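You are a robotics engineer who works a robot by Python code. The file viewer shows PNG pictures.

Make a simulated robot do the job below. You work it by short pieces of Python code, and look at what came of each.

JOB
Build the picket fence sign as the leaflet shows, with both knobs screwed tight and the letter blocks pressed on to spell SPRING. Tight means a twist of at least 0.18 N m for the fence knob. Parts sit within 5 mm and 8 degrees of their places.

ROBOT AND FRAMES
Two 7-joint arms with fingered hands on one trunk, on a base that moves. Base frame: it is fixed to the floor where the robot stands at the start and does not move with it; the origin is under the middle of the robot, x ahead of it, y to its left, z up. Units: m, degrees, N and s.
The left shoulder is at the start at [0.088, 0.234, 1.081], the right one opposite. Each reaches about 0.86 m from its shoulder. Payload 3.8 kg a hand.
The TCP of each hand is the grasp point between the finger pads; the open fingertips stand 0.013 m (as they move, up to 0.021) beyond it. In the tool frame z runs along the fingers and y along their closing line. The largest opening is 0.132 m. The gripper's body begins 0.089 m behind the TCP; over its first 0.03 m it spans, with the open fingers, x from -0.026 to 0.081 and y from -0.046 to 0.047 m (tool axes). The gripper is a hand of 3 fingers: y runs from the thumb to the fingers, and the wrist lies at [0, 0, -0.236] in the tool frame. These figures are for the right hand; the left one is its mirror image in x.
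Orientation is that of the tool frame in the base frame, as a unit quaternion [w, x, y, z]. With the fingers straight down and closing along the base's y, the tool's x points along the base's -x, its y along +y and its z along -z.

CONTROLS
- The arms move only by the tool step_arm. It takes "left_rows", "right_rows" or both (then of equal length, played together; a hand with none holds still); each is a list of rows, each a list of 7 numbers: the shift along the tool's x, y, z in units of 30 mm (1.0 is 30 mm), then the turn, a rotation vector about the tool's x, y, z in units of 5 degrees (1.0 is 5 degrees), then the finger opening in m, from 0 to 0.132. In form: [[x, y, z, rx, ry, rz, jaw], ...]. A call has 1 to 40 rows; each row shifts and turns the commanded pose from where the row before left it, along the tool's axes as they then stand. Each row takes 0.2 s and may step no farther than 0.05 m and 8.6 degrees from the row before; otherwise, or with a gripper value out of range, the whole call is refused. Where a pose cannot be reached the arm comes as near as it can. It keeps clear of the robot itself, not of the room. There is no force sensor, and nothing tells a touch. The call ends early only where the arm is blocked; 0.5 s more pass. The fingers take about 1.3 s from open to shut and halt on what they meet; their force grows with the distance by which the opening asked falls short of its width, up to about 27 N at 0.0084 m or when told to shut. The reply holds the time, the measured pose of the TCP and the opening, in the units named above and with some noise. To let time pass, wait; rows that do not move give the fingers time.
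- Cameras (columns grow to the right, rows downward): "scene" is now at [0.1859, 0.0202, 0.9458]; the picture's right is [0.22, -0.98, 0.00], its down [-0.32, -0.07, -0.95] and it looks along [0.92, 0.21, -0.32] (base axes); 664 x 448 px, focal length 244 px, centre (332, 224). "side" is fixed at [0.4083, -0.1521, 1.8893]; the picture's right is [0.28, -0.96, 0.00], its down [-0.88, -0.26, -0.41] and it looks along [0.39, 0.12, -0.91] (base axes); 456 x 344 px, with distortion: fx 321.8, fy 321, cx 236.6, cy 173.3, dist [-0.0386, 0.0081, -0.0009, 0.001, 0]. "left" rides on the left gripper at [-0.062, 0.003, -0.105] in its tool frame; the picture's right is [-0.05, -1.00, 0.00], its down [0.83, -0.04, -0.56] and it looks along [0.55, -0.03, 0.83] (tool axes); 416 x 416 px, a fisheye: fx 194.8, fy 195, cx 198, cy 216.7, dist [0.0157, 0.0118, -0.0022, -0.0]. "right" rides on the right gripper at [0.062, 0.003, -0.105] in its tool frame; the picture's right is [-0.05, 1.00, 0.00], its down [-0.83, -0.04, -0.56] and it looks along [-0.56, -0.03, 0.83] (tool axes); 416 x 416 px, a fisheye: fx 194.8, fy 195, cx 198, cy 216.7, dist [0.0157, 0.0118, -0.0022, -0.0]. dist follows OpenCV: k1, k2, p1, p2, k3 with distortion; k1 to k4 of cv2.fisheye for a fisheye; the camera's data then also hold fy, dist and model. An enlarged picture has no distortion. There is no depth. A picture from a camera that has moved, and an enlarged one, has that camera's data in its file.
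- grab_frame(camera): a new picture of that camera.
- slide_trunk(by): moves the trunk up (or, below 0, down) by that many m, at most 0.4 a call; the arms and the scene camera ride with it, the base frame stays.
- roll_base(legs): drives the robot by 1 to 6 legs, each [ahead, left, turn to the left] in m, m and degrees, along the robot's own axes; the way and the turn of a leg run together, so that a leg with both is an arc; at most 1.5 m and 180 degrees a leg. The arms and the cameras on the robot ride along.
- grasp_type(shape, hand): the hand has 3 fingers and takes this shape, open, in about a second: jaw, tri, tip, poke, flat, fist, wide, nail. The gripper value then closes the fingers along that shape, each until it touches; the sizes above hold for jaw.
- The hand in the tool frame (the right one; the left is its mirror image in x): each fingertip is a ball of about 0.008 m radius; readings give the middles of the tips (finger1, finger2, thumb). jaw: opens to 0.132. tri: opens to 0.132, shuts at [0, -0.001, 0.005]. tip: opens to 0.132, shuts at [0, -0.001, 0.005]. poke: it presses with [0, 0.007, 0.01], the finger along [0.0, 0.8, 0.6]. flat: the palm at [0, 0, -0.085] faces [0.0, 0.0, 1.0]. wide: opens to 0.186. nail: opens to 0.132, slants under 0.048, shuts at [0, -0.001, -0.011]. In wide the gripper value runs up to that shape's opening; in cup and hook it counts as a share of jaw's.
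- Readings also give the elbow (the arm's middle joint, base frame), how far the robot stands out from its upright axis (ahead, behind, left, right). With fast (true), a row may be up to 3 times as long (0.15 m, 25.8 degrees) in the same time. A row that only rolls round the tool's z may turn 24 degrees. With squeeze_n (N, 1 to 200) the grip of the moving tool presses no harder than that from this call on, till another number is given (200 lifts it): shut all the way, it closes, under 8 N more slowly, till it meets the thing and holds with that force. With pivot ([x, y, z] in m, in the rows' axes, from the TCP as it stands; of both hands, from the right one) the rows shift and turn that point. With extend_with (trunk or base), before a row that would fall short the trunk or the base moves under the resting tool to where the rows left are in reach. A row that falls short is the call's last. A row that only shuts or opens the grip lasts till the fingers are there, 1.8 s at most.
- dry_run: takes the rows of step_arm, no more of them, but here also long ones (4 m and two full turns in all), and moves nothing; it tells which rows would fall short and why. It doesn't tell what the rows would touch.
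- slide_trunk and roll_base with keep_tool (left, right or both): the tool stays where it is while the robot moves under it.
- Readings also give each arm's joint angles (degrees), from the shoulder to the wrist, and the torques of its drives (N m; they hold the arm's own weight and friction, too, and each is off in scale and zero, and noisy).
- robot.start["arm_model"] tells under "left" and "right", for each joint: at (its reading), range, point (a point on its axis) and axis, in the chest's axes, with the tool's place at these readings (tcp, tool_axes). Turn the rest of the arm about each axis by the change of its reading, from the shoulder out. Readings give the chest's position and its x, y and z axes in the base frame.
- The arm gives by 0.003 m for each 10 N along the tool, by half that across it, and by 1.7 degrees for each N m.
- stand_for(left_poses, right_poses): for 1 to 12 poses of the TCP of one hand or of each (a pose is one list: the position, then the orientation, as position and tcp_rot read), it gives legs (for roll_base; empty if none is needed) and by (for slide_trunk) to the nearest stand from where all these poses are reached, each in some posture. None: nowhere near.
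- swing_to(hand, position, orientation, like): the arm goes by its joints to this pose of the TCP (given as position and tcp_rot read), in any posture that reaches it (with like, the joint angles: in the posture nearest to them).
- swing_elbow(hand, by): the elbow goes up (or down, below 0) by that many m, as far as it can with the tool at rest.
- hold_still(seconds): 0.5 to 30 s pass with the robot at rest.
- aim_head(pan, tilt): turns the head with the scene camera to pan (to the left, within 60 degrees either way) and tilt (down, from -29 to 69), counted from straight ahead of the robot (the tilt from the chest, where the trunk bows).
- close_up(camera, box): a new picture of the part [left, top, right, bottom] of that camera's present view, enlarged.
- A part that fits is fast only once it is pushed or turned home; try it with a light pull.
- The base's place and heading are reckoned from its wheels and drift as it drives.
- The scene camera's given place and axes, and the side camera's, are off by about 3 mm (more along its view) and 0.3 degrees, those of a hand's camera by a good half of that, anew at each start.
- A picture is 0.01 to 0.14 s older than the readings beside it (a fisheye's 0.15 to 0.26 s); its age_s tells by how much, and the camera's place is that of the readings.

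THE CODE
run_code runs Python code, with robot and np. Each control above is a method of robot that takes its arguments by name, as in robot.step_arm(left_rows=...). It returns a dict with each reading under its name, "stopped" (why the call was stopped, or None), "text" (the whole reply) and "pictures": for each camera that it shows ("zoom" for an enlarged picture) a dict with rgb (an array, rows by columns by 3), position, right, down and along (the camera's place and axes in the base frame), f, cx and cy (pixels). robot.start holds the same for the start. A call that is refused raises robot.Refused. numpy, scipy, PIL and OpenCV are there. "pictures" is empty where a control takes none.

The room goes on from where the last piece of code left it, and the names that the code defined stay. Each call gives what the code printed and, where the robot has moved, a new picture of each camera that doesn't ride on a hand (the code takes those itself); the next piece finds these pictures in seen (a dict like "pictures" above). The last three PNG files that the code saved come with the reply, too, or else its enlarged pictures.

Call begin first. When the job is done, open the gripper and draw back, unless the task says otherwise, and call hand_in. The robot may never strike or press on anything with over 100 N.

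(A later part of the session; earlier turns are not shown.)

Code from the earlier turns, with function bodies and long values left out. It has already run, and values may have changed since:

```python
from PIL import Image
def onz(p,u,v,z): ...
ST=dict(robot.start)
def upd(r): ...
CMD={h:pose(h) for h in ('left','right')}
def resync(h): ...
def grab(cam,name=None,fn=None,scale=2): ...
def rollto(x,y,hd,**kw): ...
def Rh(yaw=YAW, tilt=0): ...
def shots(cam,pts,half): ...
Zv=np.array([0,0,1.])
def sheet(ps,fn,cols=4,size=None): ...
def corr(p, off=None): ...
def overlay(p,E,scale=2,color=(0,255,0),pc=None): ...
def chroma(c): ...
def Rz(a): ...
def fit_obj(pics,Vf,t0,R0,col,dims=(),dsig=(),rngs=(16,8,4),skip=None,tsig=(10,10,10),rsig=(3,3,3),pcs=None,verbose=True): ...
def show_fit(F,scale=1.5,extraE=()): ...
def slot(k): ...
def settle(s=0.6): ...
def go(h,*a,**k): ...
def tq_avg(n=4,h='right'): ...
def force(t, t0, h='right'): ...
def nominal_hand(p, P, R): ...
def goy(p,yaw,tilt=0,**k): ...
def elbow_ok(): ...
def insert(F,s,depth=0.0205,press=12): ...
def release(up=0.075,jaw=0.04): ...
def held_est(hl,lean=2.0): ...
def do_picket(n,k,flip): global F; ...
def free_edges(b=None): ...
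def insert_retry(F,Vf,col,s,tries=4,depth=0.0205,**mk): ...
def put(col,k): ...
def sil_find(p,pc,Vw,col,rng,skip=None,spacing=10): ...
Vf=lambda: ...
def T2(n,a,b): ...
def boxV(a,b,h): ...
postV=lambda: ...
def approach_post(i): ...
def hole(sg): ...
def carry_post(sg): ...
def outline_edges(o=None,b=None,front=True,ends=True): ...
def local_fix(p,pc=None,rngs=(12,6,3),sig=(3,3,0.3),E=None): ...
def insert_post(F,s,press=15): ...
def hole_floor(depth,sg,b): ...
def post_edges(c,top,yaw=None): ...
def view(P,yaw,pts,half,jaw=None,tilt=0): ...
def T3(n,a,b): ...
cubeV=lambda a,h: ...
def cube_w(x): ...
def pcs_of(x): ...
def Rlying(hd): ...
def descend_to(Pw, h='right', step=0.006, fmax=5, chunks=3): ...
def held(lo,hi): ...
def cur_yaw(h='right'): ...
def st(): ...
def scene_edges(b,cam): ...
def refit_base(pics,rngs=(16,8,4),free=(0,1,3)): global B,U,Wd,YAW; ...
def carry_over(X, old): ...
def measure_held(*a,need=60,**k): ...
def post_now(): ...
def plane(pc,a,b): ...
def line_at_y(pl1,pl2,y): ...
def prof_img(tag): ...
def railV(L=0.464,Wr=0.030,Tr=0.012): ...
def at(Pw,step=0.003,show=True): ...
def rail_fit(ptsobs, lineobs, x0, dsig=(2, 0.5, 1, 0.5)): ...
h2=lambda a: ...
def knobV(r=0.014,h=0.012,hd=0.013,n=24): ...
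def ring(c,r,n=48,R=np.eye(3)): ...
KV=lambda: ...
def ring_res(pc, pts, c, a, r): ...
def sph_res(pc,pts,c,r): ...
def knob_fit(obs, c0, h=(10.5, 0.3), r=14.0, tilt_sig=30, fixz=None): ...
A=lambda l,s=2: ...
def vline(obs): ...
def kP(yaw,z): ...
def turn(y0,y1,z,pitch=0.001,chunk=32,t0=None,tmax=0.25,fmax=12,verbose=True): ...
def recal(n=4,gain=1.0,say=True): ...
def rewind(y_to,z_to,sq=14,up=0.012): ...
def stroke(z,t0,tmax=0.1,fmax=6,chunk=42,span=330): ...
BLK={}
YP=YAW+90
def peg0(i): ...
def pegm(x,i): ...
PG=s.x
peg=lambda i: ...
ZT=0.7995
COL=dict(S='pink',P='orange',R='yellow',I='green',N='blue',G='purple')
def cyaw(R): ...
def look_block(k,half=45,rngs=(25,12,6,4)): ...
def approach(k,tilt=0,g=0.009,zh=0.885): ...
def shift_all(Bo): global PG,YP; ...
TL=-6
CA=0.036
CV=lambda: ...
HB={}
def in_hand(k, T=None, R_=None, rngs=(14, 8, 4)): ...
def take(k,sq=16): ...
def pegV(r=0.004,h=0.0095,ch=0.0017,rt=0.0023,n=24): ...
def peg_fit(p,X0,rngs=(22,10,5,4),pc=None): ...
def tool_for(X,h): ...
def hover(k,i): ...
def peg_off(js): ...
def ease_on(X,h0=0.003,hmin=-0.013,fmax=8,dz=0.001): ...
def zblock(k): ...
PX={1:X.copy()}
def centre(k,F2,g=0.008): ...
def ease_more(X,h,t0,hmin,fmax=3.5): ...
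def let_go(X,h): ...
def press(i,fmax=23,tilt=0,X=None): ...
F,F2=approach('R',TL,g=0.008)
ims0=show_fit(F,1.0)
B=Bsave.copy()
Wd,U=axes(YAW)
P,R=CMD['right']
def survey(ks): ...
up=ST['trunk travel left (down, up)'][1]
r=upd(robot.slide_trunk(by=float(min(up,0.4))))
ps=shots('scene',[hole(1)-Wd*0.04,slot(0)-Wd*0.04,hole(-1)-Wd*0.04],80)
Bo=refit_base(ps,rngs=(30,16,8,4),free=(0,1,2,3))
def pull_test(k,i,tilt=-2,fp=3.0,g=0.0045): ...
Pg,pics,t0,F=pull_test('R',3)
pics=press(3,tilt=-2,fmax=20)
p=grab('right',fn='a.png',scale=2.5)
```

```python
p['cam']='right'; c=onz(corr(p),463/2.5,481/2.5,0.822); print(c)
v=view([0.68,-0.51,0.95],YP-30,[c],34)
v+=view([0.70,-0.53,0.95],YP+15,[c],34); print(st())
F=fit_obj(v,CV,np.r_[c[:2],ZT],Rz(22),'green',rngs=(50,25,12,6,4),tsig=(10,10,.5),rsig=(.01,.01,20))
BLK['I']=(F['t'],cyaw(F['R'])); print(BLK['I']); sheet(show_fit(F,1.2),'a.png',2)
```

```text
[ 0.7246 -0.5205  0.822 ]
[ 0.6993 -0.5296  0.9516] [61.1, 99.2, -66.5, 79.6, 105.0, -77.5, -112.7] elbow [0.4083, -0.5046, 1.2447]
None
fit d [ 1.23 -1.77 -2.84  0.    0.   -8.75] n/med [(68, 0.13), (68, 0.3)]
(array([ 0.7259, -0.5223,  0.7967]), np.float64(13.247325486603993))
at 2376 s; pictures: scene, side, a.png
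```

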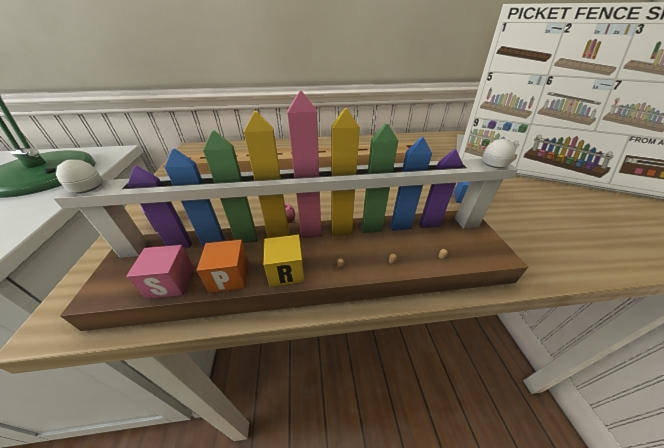

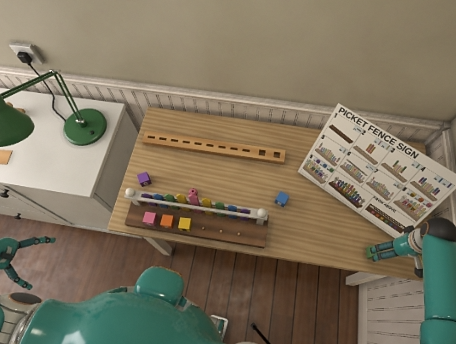

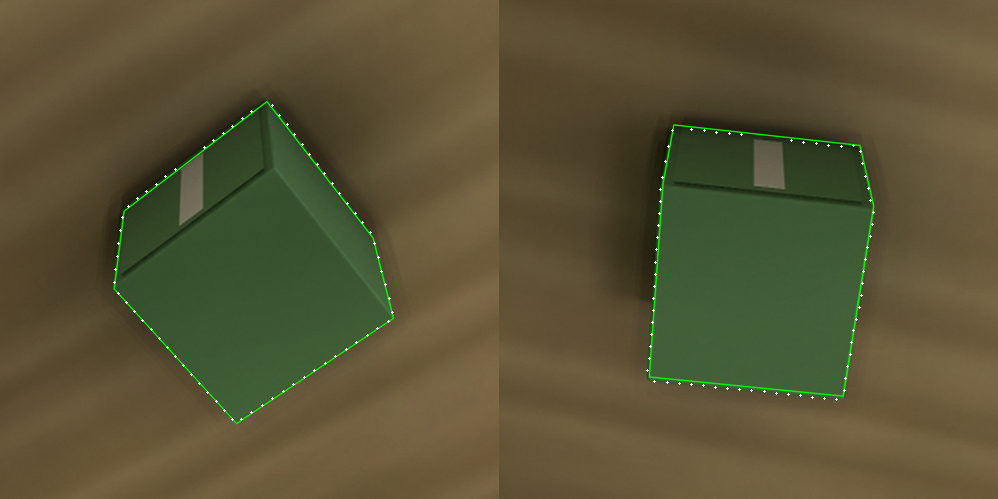

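```python
F,F2=approach('I',TL,g=0.007); centre('I',F2,g=0.007); F=take('I'); ims0=show_fit(F,1.0)
P=CMD['right'][0]; goy([P[0]-0.02,P[1]+0.01,0.98],cur_yaw(),TL,step=0.02); held(0.029,0.038)
goy([0.66,-0.27,1.06],YP,TL,step=0.025); held(0.029,0.038); print(st())
sheet(show_fit(F2,1.0)+ims0,'a.png',4)
```

```text
recal mm [-1.6 -1.3  2.1] deg [-0.12  0.01 -0.03]
fit d [-0.88 -0.29  0.01  0.   -0.   -0.49] n/med [(73, 0.08)]
I at [ 0.725  -0.5226  0.7995] 12.76 was [ 0.7259 -0.5223  0.7967] 13.25
z 0.8473 force [-0.3  0.   0.5]
z 0.838 force [-0.3 -0.1  1.1]
z 0.8335 force [ 0.1  0.2 -0.1]
fit d [ 0.31  0.87  0.65  0.   -0.    0.28] n/med [(74, 0.09)]
I at [ 0.7253 -0.5217  0.8001] 13.03 was [ 0.725  -0.5226  0.7995] 12.76
in tool [1.1 0.8 5.3]
[ 0.7255 -0.522   0.834 ] [52.9, 90.4, -70.8, 75.1, 104.5, -58.0, -103.8] elbow [0.4301, -0.4993, 1.1935]
None
centre by [1.1 1.4 0.3]
shut at 0.0304 [[0.0123, 0.0241, 0.005], [-0.012, 0.0242, 0.0049], [0.0001, -0.0239, 0.0041]]
pull force [-0.2  0.2  0.1]
Traceback (most recent call last):
  File "code180", line 1, in <module>
    F,F2=approach('I',TL,g=0.007); centre('I',F2,g=0.007); F=take('I'); ims0=show_fit(F,1.0)
                                                             ~~~~^^^^^
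  File "code151", line 15, in take
    close_lift(sq=sq,up=0.035); held(0.030,0.038)
                                ~~~~^^^^^^^^^^^^^
  File "code69", line 14, in held
    if not lo<w<hi: raise RuntimeError(f'grip lost? width {w}')
                    ^^^^^^^^^^^^^^^^^^^^^^^^^^^^^^^^^^^^^^^^^^^
RuntimeError: grip lost? width 0.03
at 2401 s; pictures: scene, side, 4470_zoom.png, 4492_zoom.png
```

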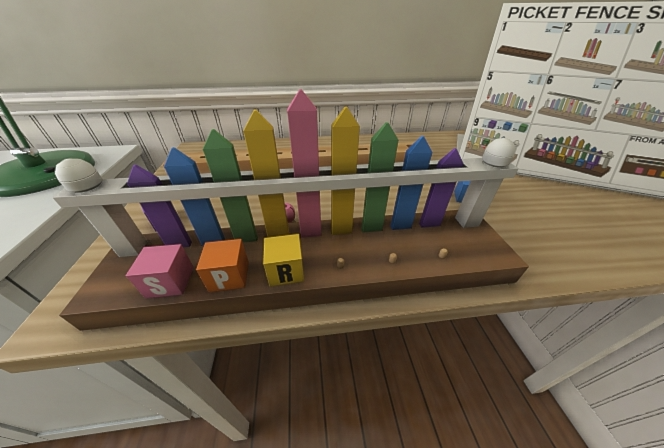

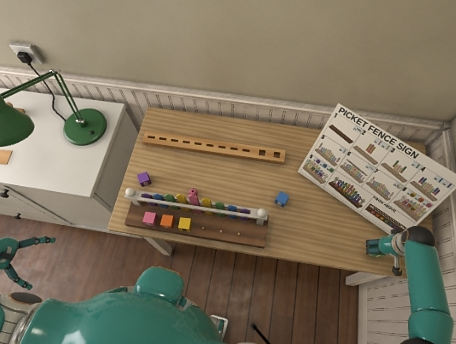

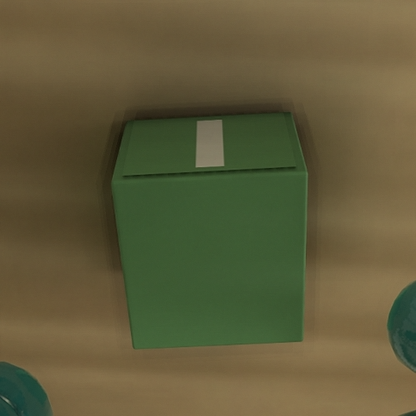

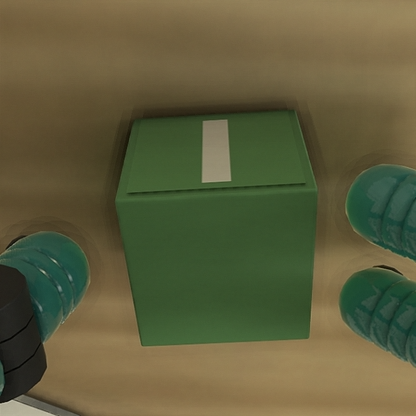

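```python
_held0=held
def held(lo,hi): _held0(min(lo,0.027) if hi>0.035 else lo,hi)
P,R=CMD['right']; t,yb=BLK['I']
F=in_hand('I',R.T@(t+Zv*0.035-P),R.T@Rz(yb)); sheet(show_fit(F,1.5),'a.png',2)
```

```text
fit d [ 0.19  0.11 -0.09 -0.57 -0.61 -0.16] n/med [(60, 0.03)]
in hand mm [ 2.84 -0.54 33.95] tilt/yaw change [-0.69 -0.47 -0.16] w 0.03 [[0.0126, 0.024, 0.0044], [-0.0125, 0.0232, 0.0058], [0.0001, -0.0239, 0.0041]]
at 2401 s; pictures: scene, side, a.png
```

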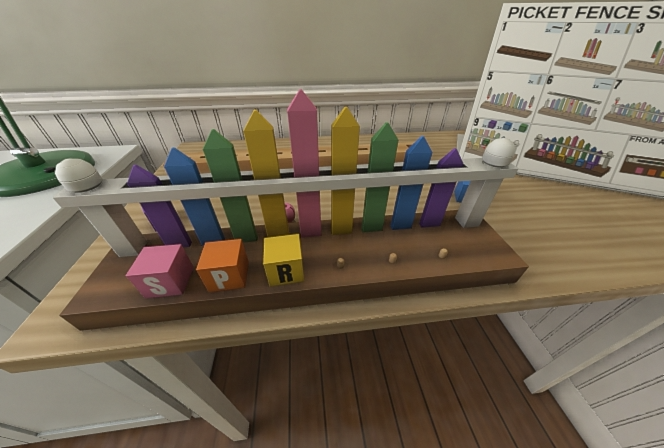

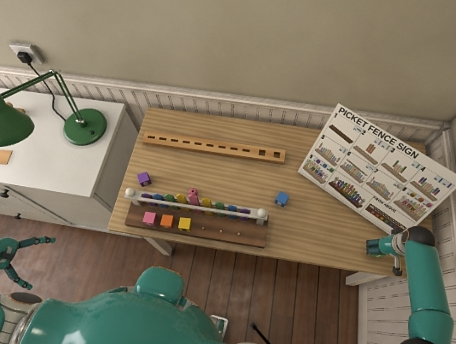

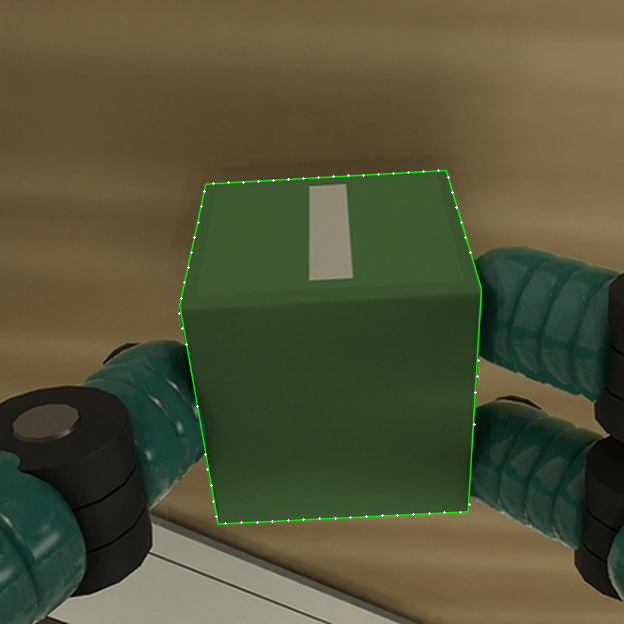

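```python
def scene_rel(k,i,h):
    # block against its own peg in one picture of the head camera; returns the sideways miss
    settle(0.6); P,R=CMD['right']; cb=P+R@HB['t']
    s1=shots('scene',[peg(i)+Zv*(h*0.5+0.014)],58)[0]
    Xp,n,m,im=peg_fit(s1,peg(i)+Zv*0.001,rngs=(14,8,4,3))
    Fs=fit_obj([s1],CV,cb,R@HB['R'],COL[k],rngs=(20,10,5),tsig=(4,4,1.5),rsig=(.3,.3,1),verbose=False)
    o=corr(s1)['position']; d=(Xp-o); d[2]=0; d/=np.linalg.norm(d); side=np.cross(Zv,d)
    e=(Fs['t']-Xp); print('scene: block-peg side',round(e@side*1000,2),'along',round(e@d*1000,2),'z',round(e[2]*1000,1),'n',n,round(m,2),len(Fs['Ms'][0]))
    a=np.array(show_fit(Fs,1.0)[0]); b=np.array(im); mk=(b[...,1].astype(int)-b[...,0]>80)&(b[...,1]>200); a[mk]=b[mk]
    return e@side,side,Image.fromarray(a)
def line(k,i):
    ims,ds=hover(k,i); ims2,ds=peg_off([i]); X=peg(i)+Wd*(ds[0]@Wd)+U*(ds[0]@U)*0.5
    P,R=tool_for(X,0.028); go('right',P,R,step=0.012,quiet=True,extra=2)
    e,side,im=scene_rel(k,i,0.028); X=X-U*e/(side@U)*0.85
    print('aim off w,u',((X-peg(i))@np.array([Wd,U]).T*1000).round(2)); PX[i]=X.copy()
    return X,ims2+[ims[-1],im]
P=CMD['right'][0]; goy([P[0]-0.02,P[1]+0.01,0.98],cur_yaw(),TL,step=0.02); held(0.029,0.038)
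goy([0.66,-0.27,1.06],YP,TL,step=0.025); held(0.029,0.038); print(st())
X,ims=line('I',4); sheet(ims,'a.png',3)
```

```text
[ 0.6604 -0.2688  1.058 ] [77.3, 96.0, -54.2, 121.9, 103.0, -89.0, -46.2] elbow [0.429, -0.4874, 1.2648]
None
fit d [-0.14  0.23  0.31  0.52  0.18  0.04] n/med [(55, 0.07)]
in hand mm [ 2.91 -0.29 33.64] tilt/yaw change [0.54 0.11 0.04] w 0.0306 [[0.012, 0.023, 0.0053], [-0.0119, 0.0229, 0.0045], [0.0001, -0.0239, 0.0041]]
recal mm [ 2.1  0.8 -1.2] deg [-0.15  0.22 -0.41]
peg 4 off w,u [-1.31  1.35] 56 0.21
peg 5 off w,u [-1.55  1.21] 58 0.33
true-cmd [ 0.1 -0.6  0.2]
[0.6326 0.0384 0.9508] [90.1, 40.2, -72.5, 115.9, 83.0, -89.2, 0.7] elbow [0.6238, -0.2655, 1.1907]
None
peg 4 off w,u [-1.39  2.  ] 56 0.25
scene: block-peg side -0.16 along -0.34 z 26.6 n 41 0.23 51
aim off w,u [-1.39  1.14]
at 2421 s; pictures: scene, side, a.png
```

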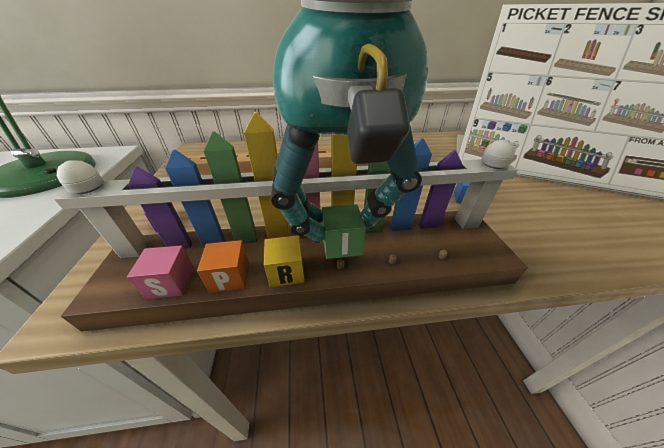

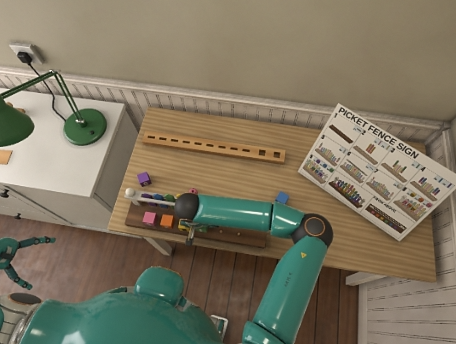

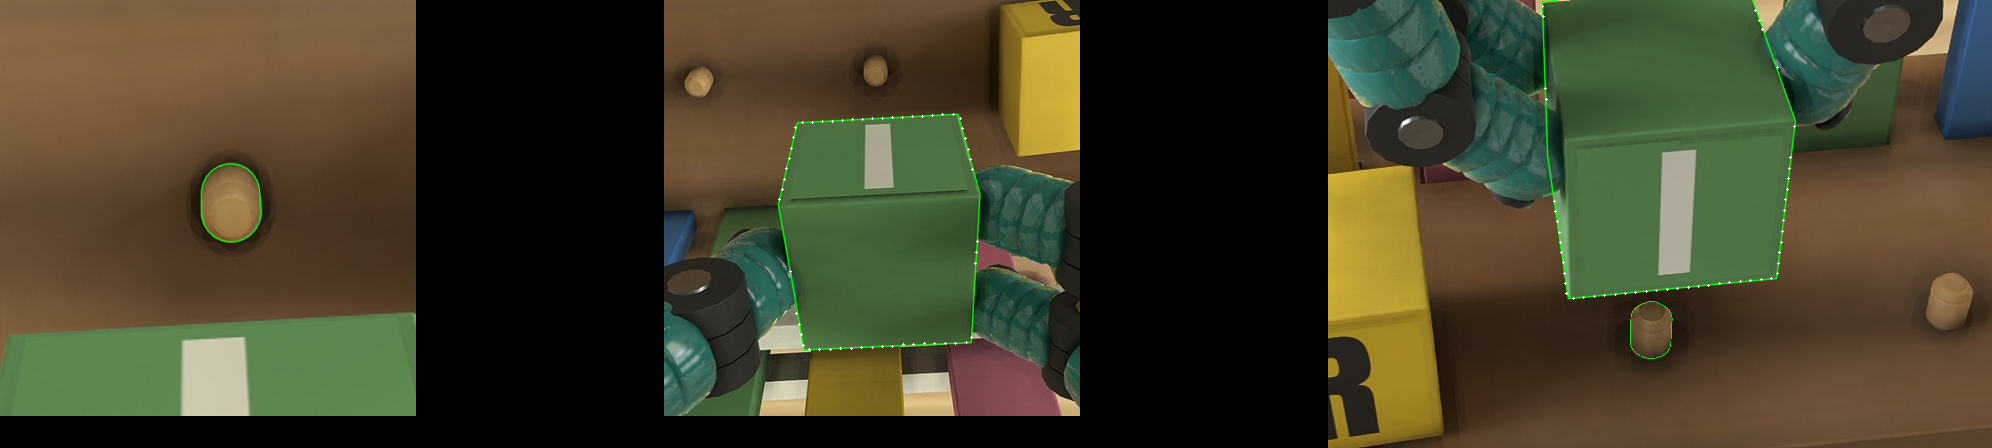

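```python
h,t0=ease_on(X,hmin=-0.0075,fmax=4.5); settle(0.5)
ps=shots('scene',[X+Zv*0.025+U*0.02],55); sheet(ps,'a.png',2)
```

```text
2.0 [-0.1  0.1 -0.6] [ 1.3 -1.1 -2. ] 0.0306
1.0 [-0.5  0.  -1. ] [-0.5 -0.5 -1.3] 0.0308
0.0 [-0.1  0.1  0.3] [ 0.2 -0.2 -1.3] 0.0318
-1.0 [ 0.2 -0.6 -1.6] [-0.   0.3 -1.6] 0.0318
-2.0 [ 0.  -0.5 -0.4] [ 0.8  0.6 -0.5] 0.0318
-3.0 [-0.1 -0.1 -0.4] [ 1.2 -0.1 -0.8] 0.0317
-4.0 [-0.6 -0.  -1.2] [-0.9 -1.6 -0.4] 0.0317
-5.0 [-0.5  0.  -0.5] [-0.2 -1.3 -1.3] 0.0317
-6.0 [-0.6 -0.1 -0.2] [ 0.8 -0.3 -1.3] 0.0317
-7.0 [-0.3  0.  -0.2] [ 0.2 -0.  -0.7] 0.0317
-8.0 [-0.3  0.1 -2.7] [ 0.2 -0.  -0.2] 0.0317
at 2439 s; pictures: scene, side, a.png
```

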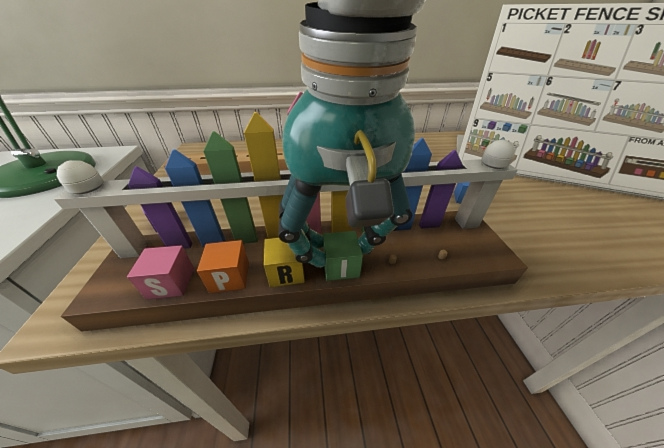

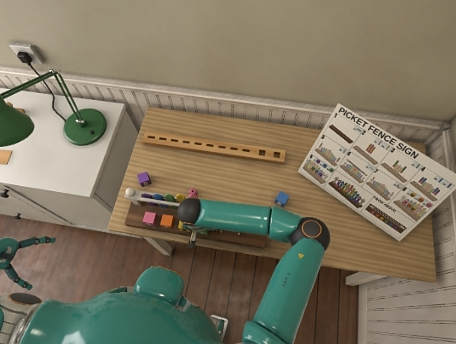

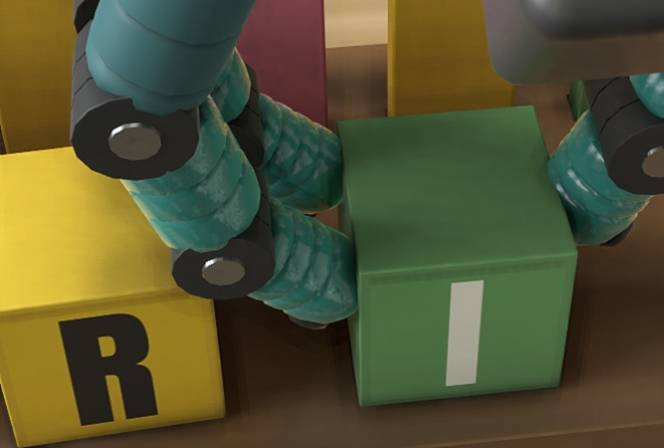

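```python
h=ease_more(X,h,t0,-0.012,fmax=7)
let_go(X,-0.0072)
pics=press(4,tilt=-2); sheet(pics,'a.png',2)
```

```text
-9.0 [-0.4  0.  -3. ] [ 1.  -1.3  0. ] 0.031 [[0.012, 0.023, 0.0053], [-0.0119, 0.0229, 0.0045], [0.0001, -0.0239, 0.0041]]
-10.0 [ 0.1  0.2 -5.5] [ 1.  -1.2  0.8] 0.031 [[0.012, 0.023, 0.0053], [-0.0119, 0.0229, 0.0045], [0.0001, -0.0239, 0.0041]]
-11.0 [-0.   0.  -6.5] [ 1.  -1.2  1.6] 0.031 [[0.012, 0.023, 0.0053], [-0.0119, 0.0229, 0.0045], [0.0001, -0.0239, 0.0041]]
-12.0 [ 0.3  0.2 -9.5] [ 0.6 -1.3  2.2] 0.031 [[0.012, 0.023, 0.0053], [-0.0119, 0.0229, 0.0045], [0.0001, -0.0239, 0.0041]]
opened 0.0379 [-0.2  3.1 -1.4]
[(7.5, 7.5, [-0.1, 0.1, 0.1]), (6.0, 6.3, [-0.0, 0.1, -0.0]), (4.5, 5.8, [-0.2, 0.2, -0.2]), (3.0, 4.1, [-0.3, 0.1, -0.3]), (1.5, 2.3, [-0.2, 0.1, 0.0]), (0.0, 0.3, [-0.1, 0.1, -0.3]), (-1.5, 0.6, [-0.4, -0.0, -3.5]), (-3.0, -0.1, [0.1, -1.1, -6.0]), (-4.5, -0.0, [-0.9, 0.3, -10.3]), (-6.0, -0.0, [-0.7, 0.3, -15.3]), (-7.5, -0.1, [1.2, 1.2, -16.9]), (-9.0, -0.1, [1.4, 2.2, -18.7]), (-10.5, -2.1, [1.9, -1.7, -19.7]), (-12.0, -2.4, [0.9, -3.7, -18.6]), (-13.5, -2.3, [1.4, -2.7, -22.8]), (-15.0, -2.3, [1.5, -2.7, -24.1])] None
recal mm [-0.6 -0.9 -0.2] deg [-0.01 -0.18  0.33]
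at 2490 s; pictures: scene, side, a.png
```

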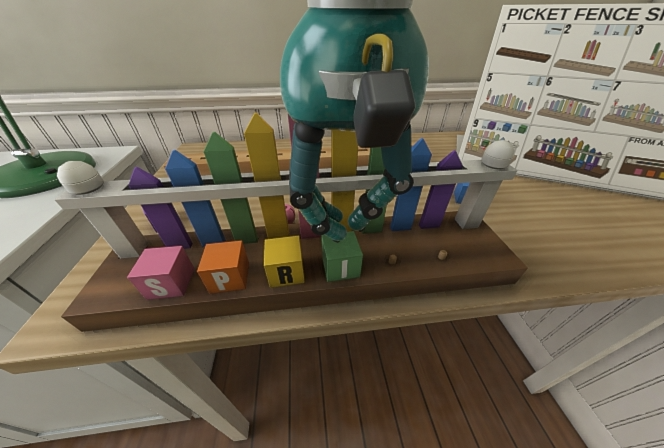

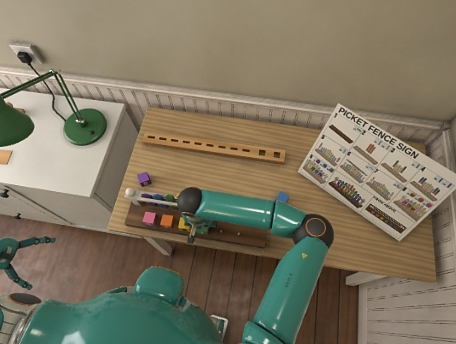

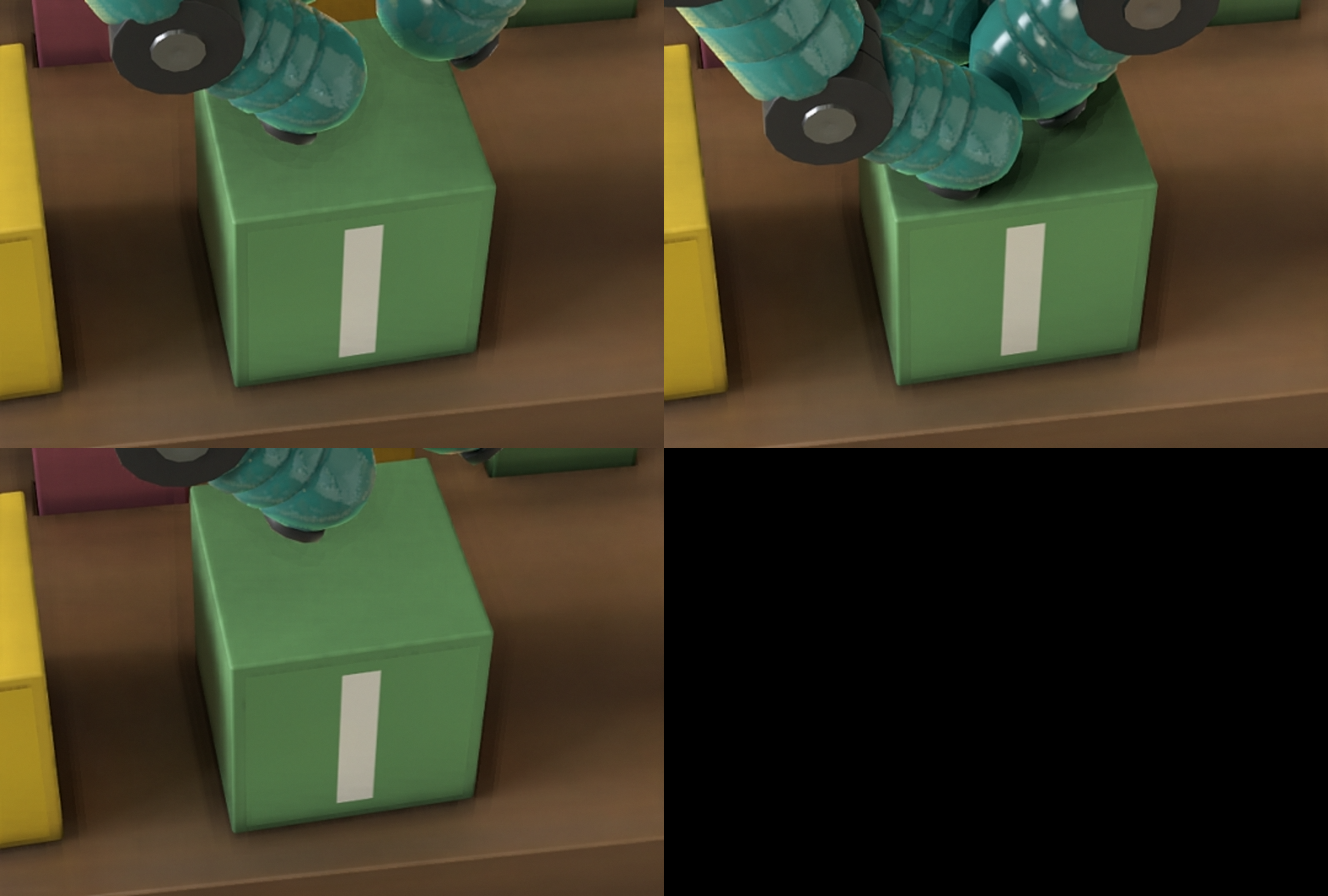

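```python
TL=-3
goy(CMD['right'][0]*[1,1,0]+Zv*1.06-Wd*0.01,YP,TL,step=0.02,jaw=0.052)
goy([0.80,-0.16,1.06],BLK['N'][1]+90,TL)
F,F2=approach('N',TL,g=0.007); settle(0.5)
ps=shots('scene',[[0.72,-0.15,0.93]],60); sheet(show_fit(F2,1.0)+ps,'a.png',2)
```

```text
recal mm [ 0.8  1.  -0.2] deg [-0.03  0.23 -0.12]
fit d [0.05 1.19 0.38 0.   0.   0.05] n/med [(69, 0.07)]
N at [ 0.8174 -0.1863  0.7999] -14.2 was [ 0.8173 -0.1875  0.7996] -14.24
z 0.8491 force [-0.  -0.   0.3]
z 0.8389 force [-0.1  0.1  0.5]
z 0.8339 force [0.  0.2 0.2]
fit d [ 0.48 -0.09  0.4  -0.   -0.   -0.04] n/med [(75, 0.04)]
N at [ 0.8179 -0.1864  0.7999] -14.24 was [ 0.8174 -0.1863  0.7999] -14.2
in tool [-0.8 -0.   4.4]
[ 0.8164 -0.1857  0.8329] [72.7, 55.0, -72.4, 80.0, 81.0, -75.6, -30.7] elbow [0.5762, -0.3673, 1.1368]
None
at 2513 s; pictures: scene, side, a.png
```

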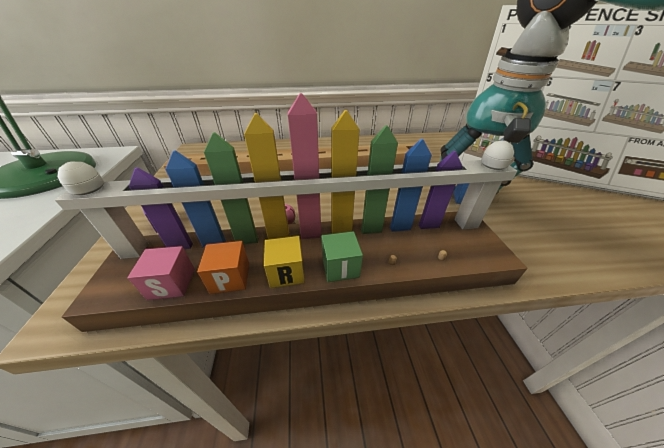

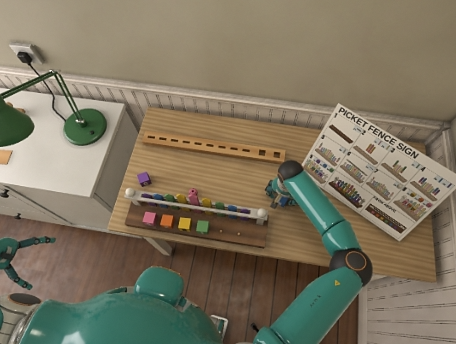

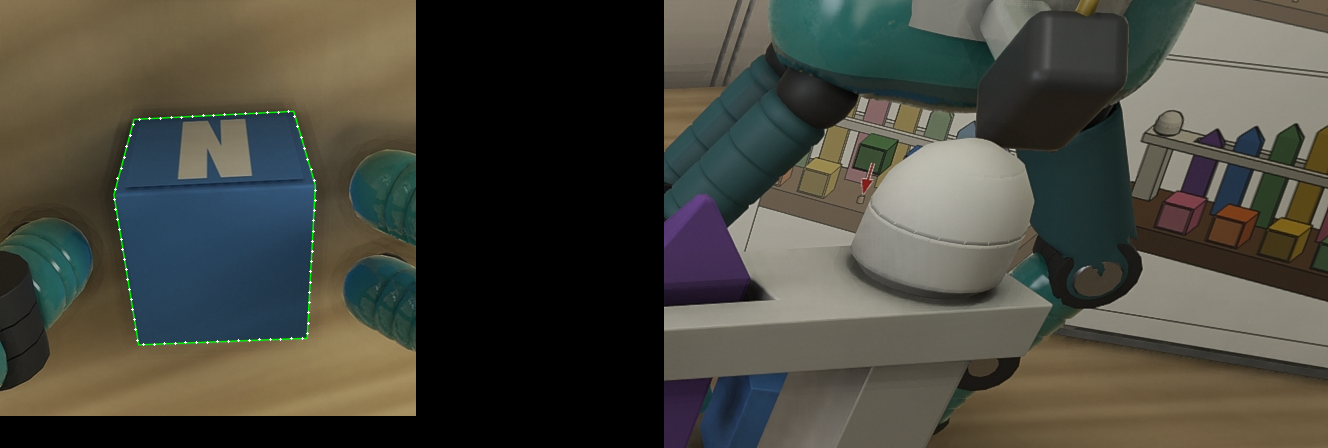

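```python
centre('N',F2,g=0.0065); F=take('N')
P=CMD['right'][0]; goy([P[0],P[1],1.06],cur_yaw(),TL,step=0.02); held(0.029,0.038)
X,ims=line('N',5); sheet(ims,'a.png',3)
```

```text
centre by [-0.7  0.6 -1.1]
shut at 0.032 [[0.0119, 0.0238, 0.006], [-0.0123, 0.0241, 0.004], [0.0004, -0.0241, 0.0038]]
pull force [-0.2  0.2 -0.3]
fit d [ 0.05  0.4   0.91 -0.52 -0.41  0.26] n/med [(58, 0.04)]
in hand mm [ 1.55 -0.2  33.55] tilt/yaw change [-0.4  -0.53  0.26] w 0.032 [[0.0119, 0.0238, 0.006], [-0.0123, 0.0241, 0.004], [0.0004, -0.0241, 0.0038]]
fit d [-0.04  0.16  0.19  0.11  0.22 -0.03] n/med [(56, 0.05)]
in hand mm [ 1.56 -0.04 33.36] tilt/yaw change [ 0.14  0.2  -0.03] w 0.0319 [[0.0119, 0.0238, 0.006], [-0.0123, 0.0241, 0.004], [0.0004, -0.0241, 0.0038]]
recal mm [-0.8 -0.8  1.1] deg [ 0.32 -0.2   0.22]
peg 5 off w,u [-0.73  1.83] 56 0.21
peg 6 off w,u [-1.1   1.79] 58 0.3
true-cmd [ 0.2  0.4 -0.7]
[ 0.641  -0.0206  0.9496] [85.4, 49.9, -69.7, 118.9, 85.9, -89.5, -6.7] elbow [0.6046, -0.3241, 1.1879]
None
peg 5 off w,u [-0.75  1.47] 56 0.2
scene: block-peg side -1.1 along 1.13 z 25.9 n 44 0.25 52
aim off w,u [-0.75  1.79]
at 2537 s; pictures: scene, side, a.png
```

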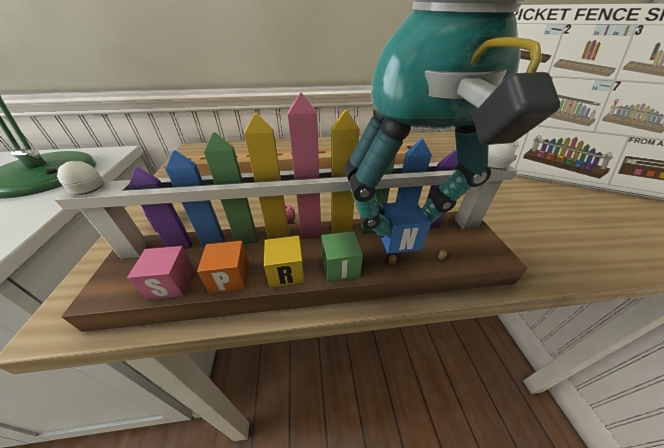

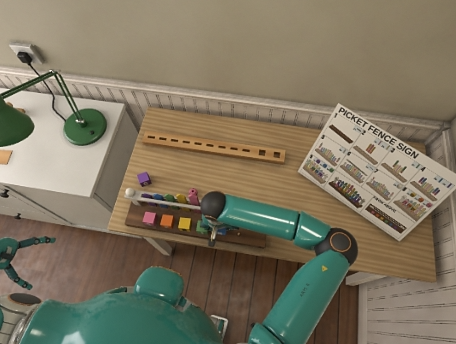

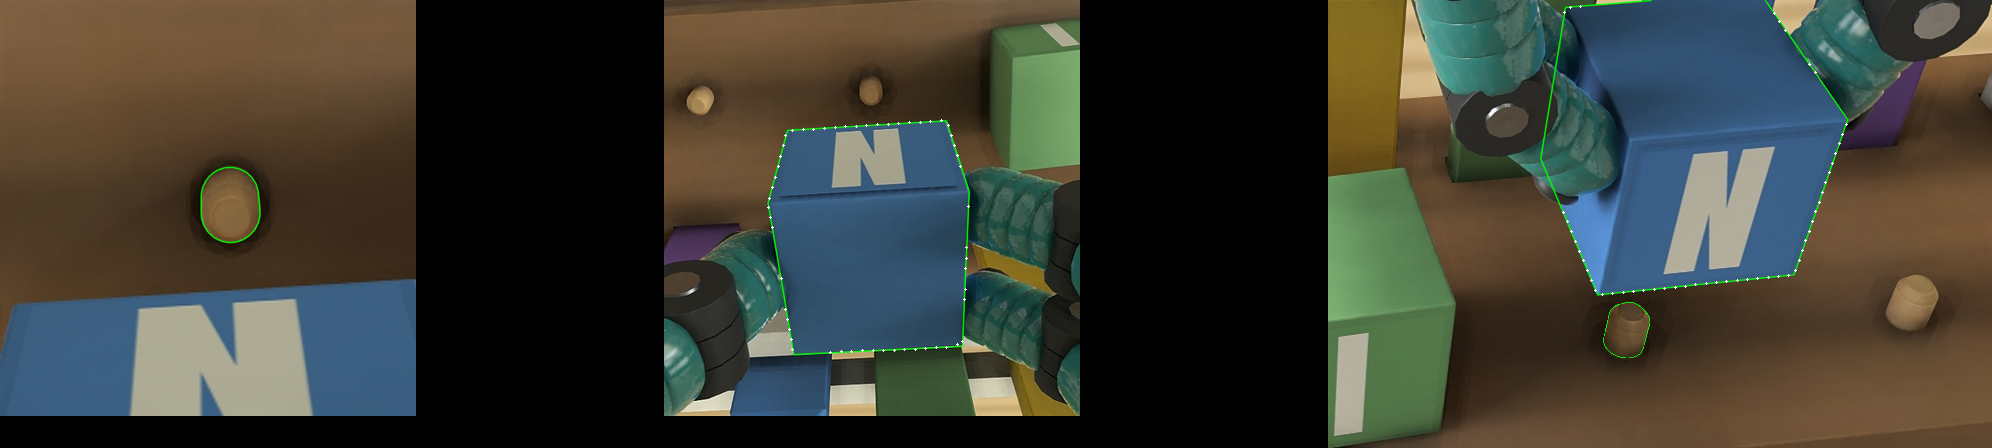

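```python
h,t0=ease_on(X,hmin=-0.0075,fmax=4.5); settle(0.5)
ps=shots('scene',[X+Zv*0.025+U*0.02],55); sheet(ps,'a.png',2)
```

```text
2.0 [ 0.1  0.1 -0.5] [ 0.2  0.  -1.9] 0.0319
1.0 [0.2 0.2 0. ] [ 0.5 -0.5 -1.9] 0.0319
0.0 [-0.1 -0.  -0.3] [ 1.4 -1.1  0.1] 0.0319
-1.0 [-0.2 -0.4  0.2] [ 1.  -0.7 -1.7] 0.0319
-2.0 [-0.1 -0.4 -0.3] [ 1.2  0.1 -0.9] 0.0319
-3.0 [ 0.1 -0.2 -0.1] [1.2 0.1 0.1] 0.0319
-4.0 [-0.  -0.1 -0.3] [ 0.2 -0.7  0.1] 0.0319
-5.0 [ 0.  -0.1 -0.3] [ 2.  -1.6  0.8] 0.0312
-6.0 [ 0.1 -0.2 -0.5] [ 0.1 -1.2 -0.3] 0.0312
-7.0 [ 0.  -0.1 -0.4] [ 1.  -0.5  0.2] 0.0312
-8.0 [ 0.1 -0.  -1.1] [ 0.4 -0.1 -0.8] 0.0312
at 2555 s; pictures: scene, side, a.png
```

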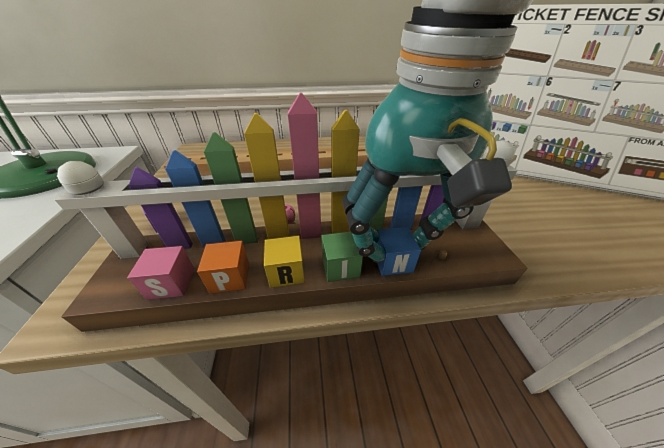

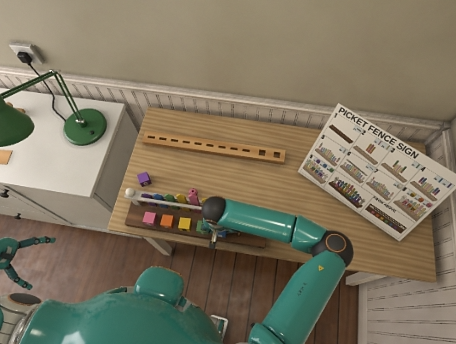

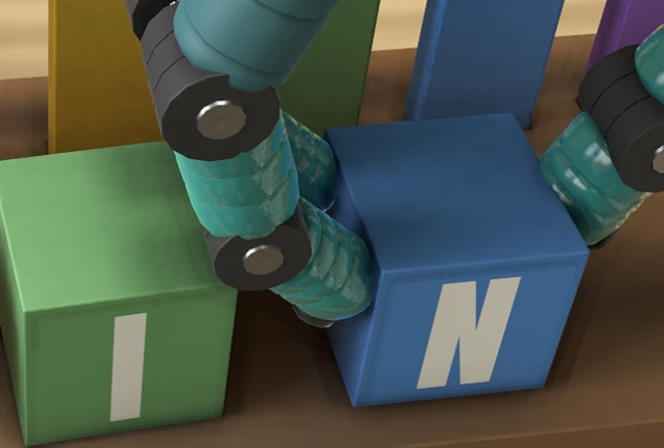

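```python
h=ease_more(X,h,t0,-0.013,fmax=7)
let_go(X,-0.0078)
pics=press(5,tilt=0); sheet(pics,'a.png',2)
```

```text
-9.0 [-0.2 -0.2 -3.1] [ 0.4 -0.1 -0.2] 0.0312 [[0.0119, 0.0234, 0.0057], [-0.0124, 0.0231, 0.0043], [0.0004, -0.0241, 0.0038]]
-10.0 [ 0.1  0.1 -4.6] [-0.4 -0.6  1.3] 0.0312 [[0.0119, 0.0234, 0.0057], [-0.0124, 0.0231, 0.0043], [0.0004, -0.0241, 0.0038]]
-11.0 [ 0.4  0.4 -7.3] [-0.4 -0.4  2.1] 0.0312 [[0.0119, 0.0234, 0.0057], [-0.0124, 0.0231, 0.0043], [0.0004, -0.0241, 0.0038]]
opened 0.038 [-0.7  3.1 -0.7]
[(7.5, 7.0, [0.1, 0.3, -0.3]), (6.0, 6.3, [-0.1, 0.3, 0.2]), (4.5, 4.1, [-0.2, 0.3, -0.1]), (3.0, 2.9, [-0.2, 0.2, -0.1]), (1.5, 1.0, [-0.1, 0.2, -0.2]), (0.0, -0.1, [-0.1, -0.2, -0.4]), (-1.5, -0.1, [0.5, 1.0, -4.9]), (-3.0, -0.2, [0.5, 1.4, -6.5]), (-4.5, -0.1, [1.0, 2.7, -12.0]), (-6.0, 1.2, [1.3, 1.7, -12.6]), (-7.5, 1.3, [1.8, 4.3, -17.5]), (-9.0, 1.2, [2.4, 4.6, -21.8]), (-10.5, 1.4, [2.5, 5.1, -23.9])] None
recal mm [-0.1  0.3 -0.6] deg [-0.11 -0.12 -0.02]
at 2598 s; pictures: scene, side, a.png
```

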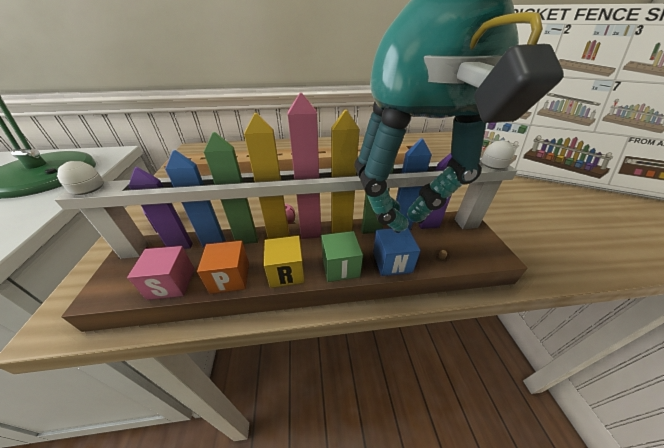

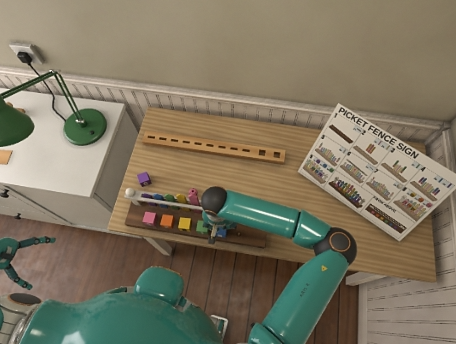

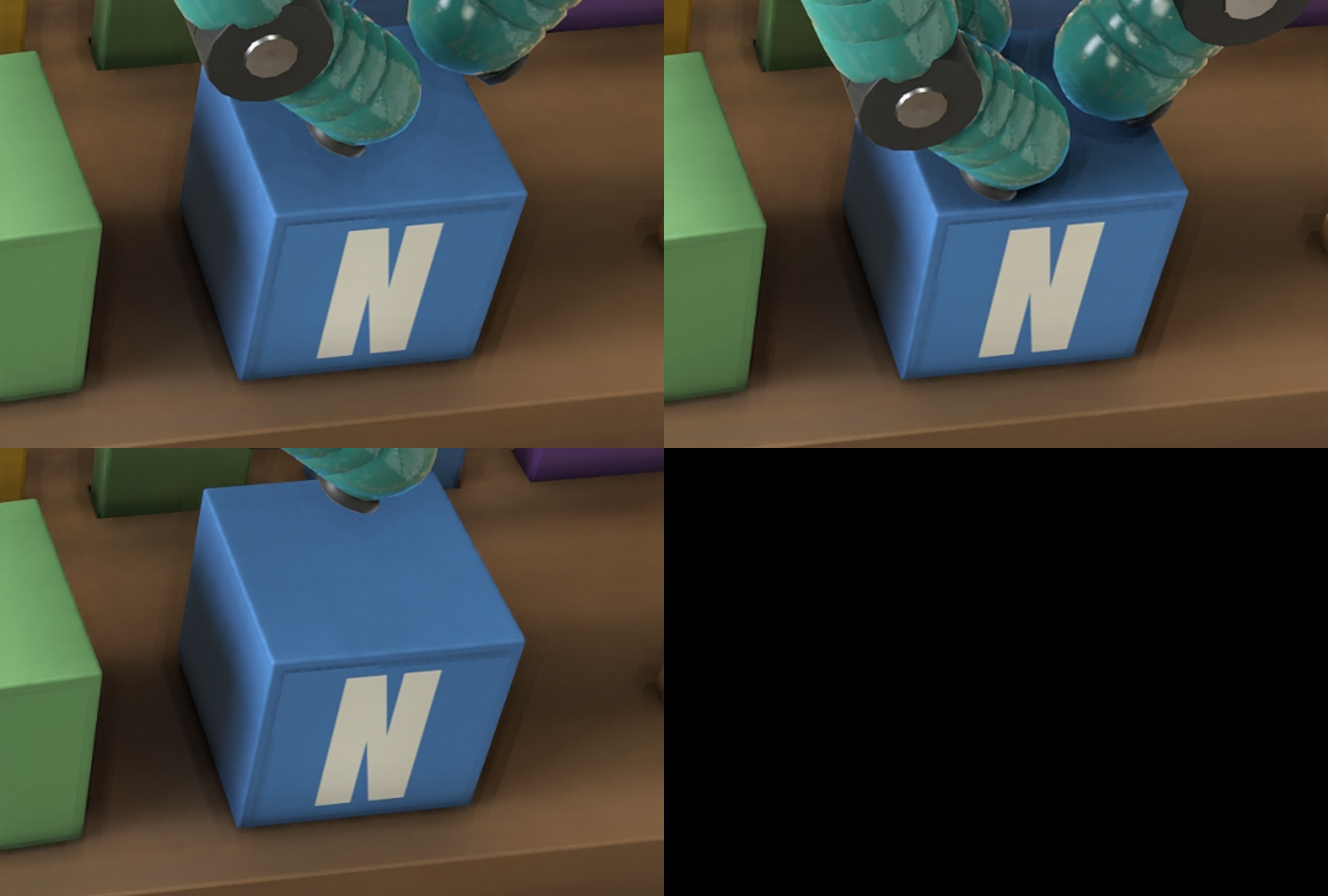

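```python
goy(CMD['right'][0]*[1,1,0]+Zv*1.07-Wd*0.005,YP,0,step=0.02,jaw=0.09)
goy([0.66,0.0,1.08],YP,0); upd(robot.swing_elbow(hand='right',by=0.05)); resync('right'); print(st())
rollto(0.268,0.16,13); upd(robot.aim_head(pan=-24,tilt=40)); settle(0.8); print(st())
goy([0.76,0.22,1.08],YP+20,0); settle(0.6)
ps=shots('scene',[hole(1)-Wd*0.04,slot(0)-Wd*0.04,hole(-1)-Wd*0.04],80); Bo=refit_base(ps,rngs=(30,16,8,4),free=(0,1,2,3)); shift_all(Bo)
goy([0.77,0.28,1.0],YP+20,0); settle(0.6); print(st())
p=grab('right',fn='a.png',scale=2.5)
```

```text
[0.6601 0.0002 1.0784] [108.7, 51.1, -75.8, 106.4, 108.9, -90.1, -14.5] elbow [0.595, -0.291, 1.3047]
None
robot [0.2681, 0.1616, 13.3]
[0.667  0.182  1.0791] [108.7, 51.1, -75.7, 106.4, 108.9, -90.1, -14.5] elbow [0.6502, -0.1136, 1.3048]
None
base [683.07  75.01 835.04   7.9 ] moved [-0.76 -1.21  0.15  0.09] n 209 med 0.026
[0.7704 0.2806 1.0014] [103.2, 28.2, -79.5, 68.5, 99.4, -88.0, -43.4] elbow [0.6631, 0.0, 1.2412]
None
at 2610 s; pictures: scene, side, a.png
```

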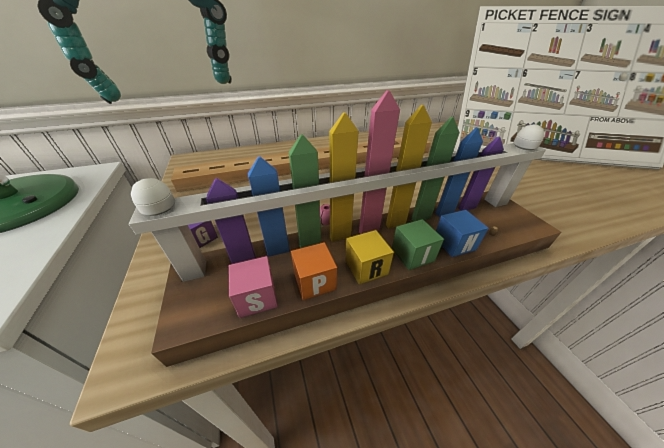

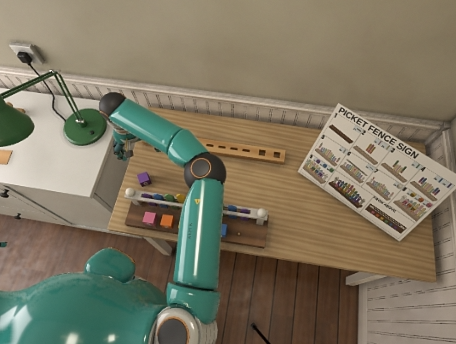

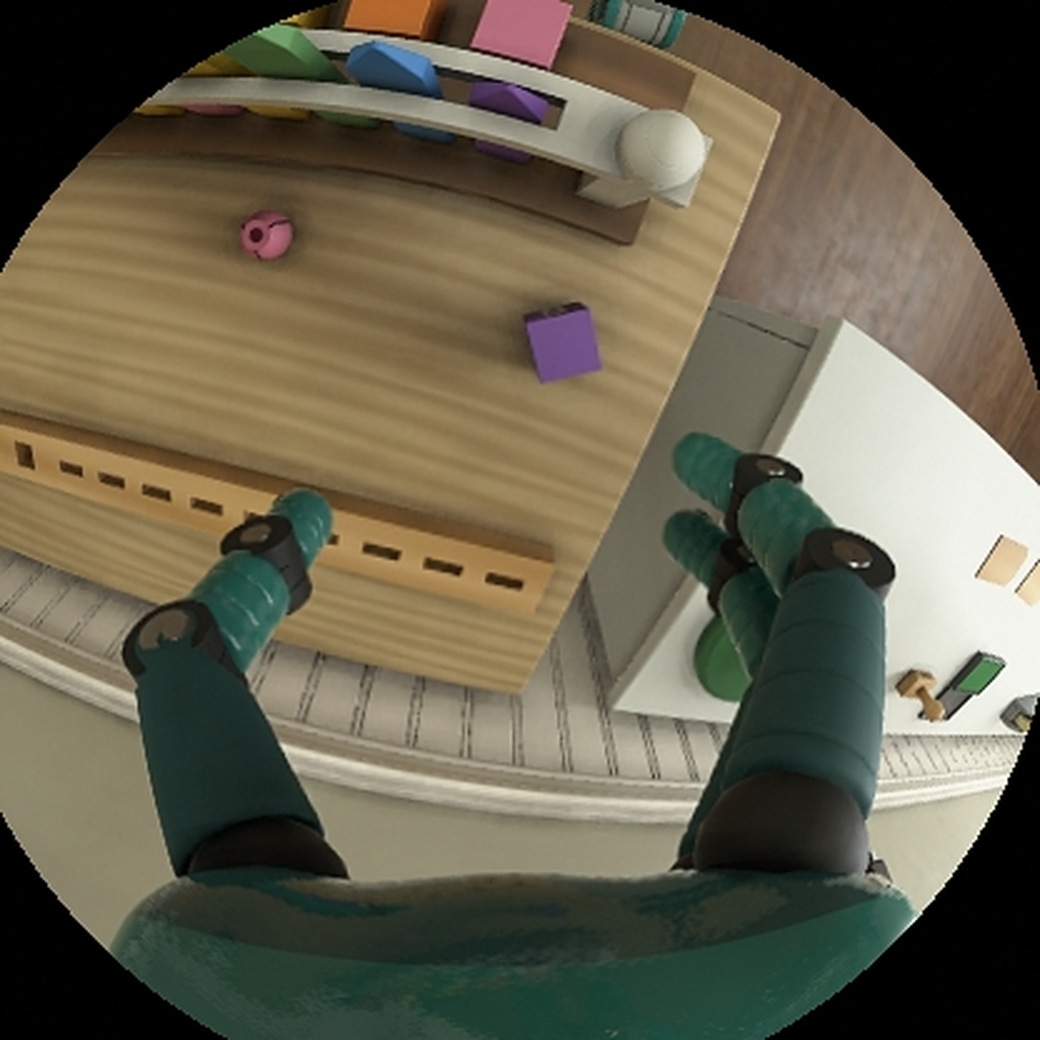

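```python
p['cam']='right'; c=onz(corr(p),563/2.5,344/2.5,0.83); print(c); c[2]=0.818
v=view([c[0]-0.01,c[1]-0.005,0.97],YP+30,[c],34)
v+=view([c[0]+0.01,c[1]+0.005,0.96],YP+70,[c],34); print(st())
F=fit_obj(v,CV,np.r_[c[:2],ZT],Rz(38),'purple',rngs=(50,25,12,6,4),tsig=(10,10,.5),rsig=(.01,.01,20))
BLK['G']=(F['t'],cyaw(F['R'])); print(BLK['G']); sheet(show_fit(F,1.2),'a.png',2)
t,yb=BLK['G']; R=Rh(yb+90,0)
for nm,q in dict(cam1=[0.082,0.013,-0.125],cam2=[0.082,-0.013,-0.125],cam3=[0.068,0.013,-0.105],fing=[0.022,0.066,-0.043],thumb=[0.01,-0.066,-0.043],body=[0.028,0.047,-0.1]).items():
    X_=t+Zv*0.034+R@np.array(q); print(nm,((X_-B[:3]/1000)@np.array([Wd,U]).T*1000).round(0),X_[2].round(3))
```

```text
[0.744 0.308 0.83 ]
[0.7543 0.3119 0.9601] [100.8, 22.0, -80.2, 65.1, 96.6, -85.5, -91.2] elbow [0.6556, 0.0312, 1.2184]
None
fit d [-0.73 -0.22  3.55  0.    0.    1.94] n/med [(46, 0.11), (32, 0.05)]
(array([0.7433, 0.3078, 0.8031]), np.float64(39.94194939924748))
cam1 [ 15. 190.] 0.962
cam2 [ 29. 168.] 0.962
cam3 [ 27. 197.] 0.942
fing [ 38. 267.] 0.88
thumb [118. 161.] 0.88
body [ 43. 247.] 0.937
at 2616 s; pictures: scene, side, a.png
```

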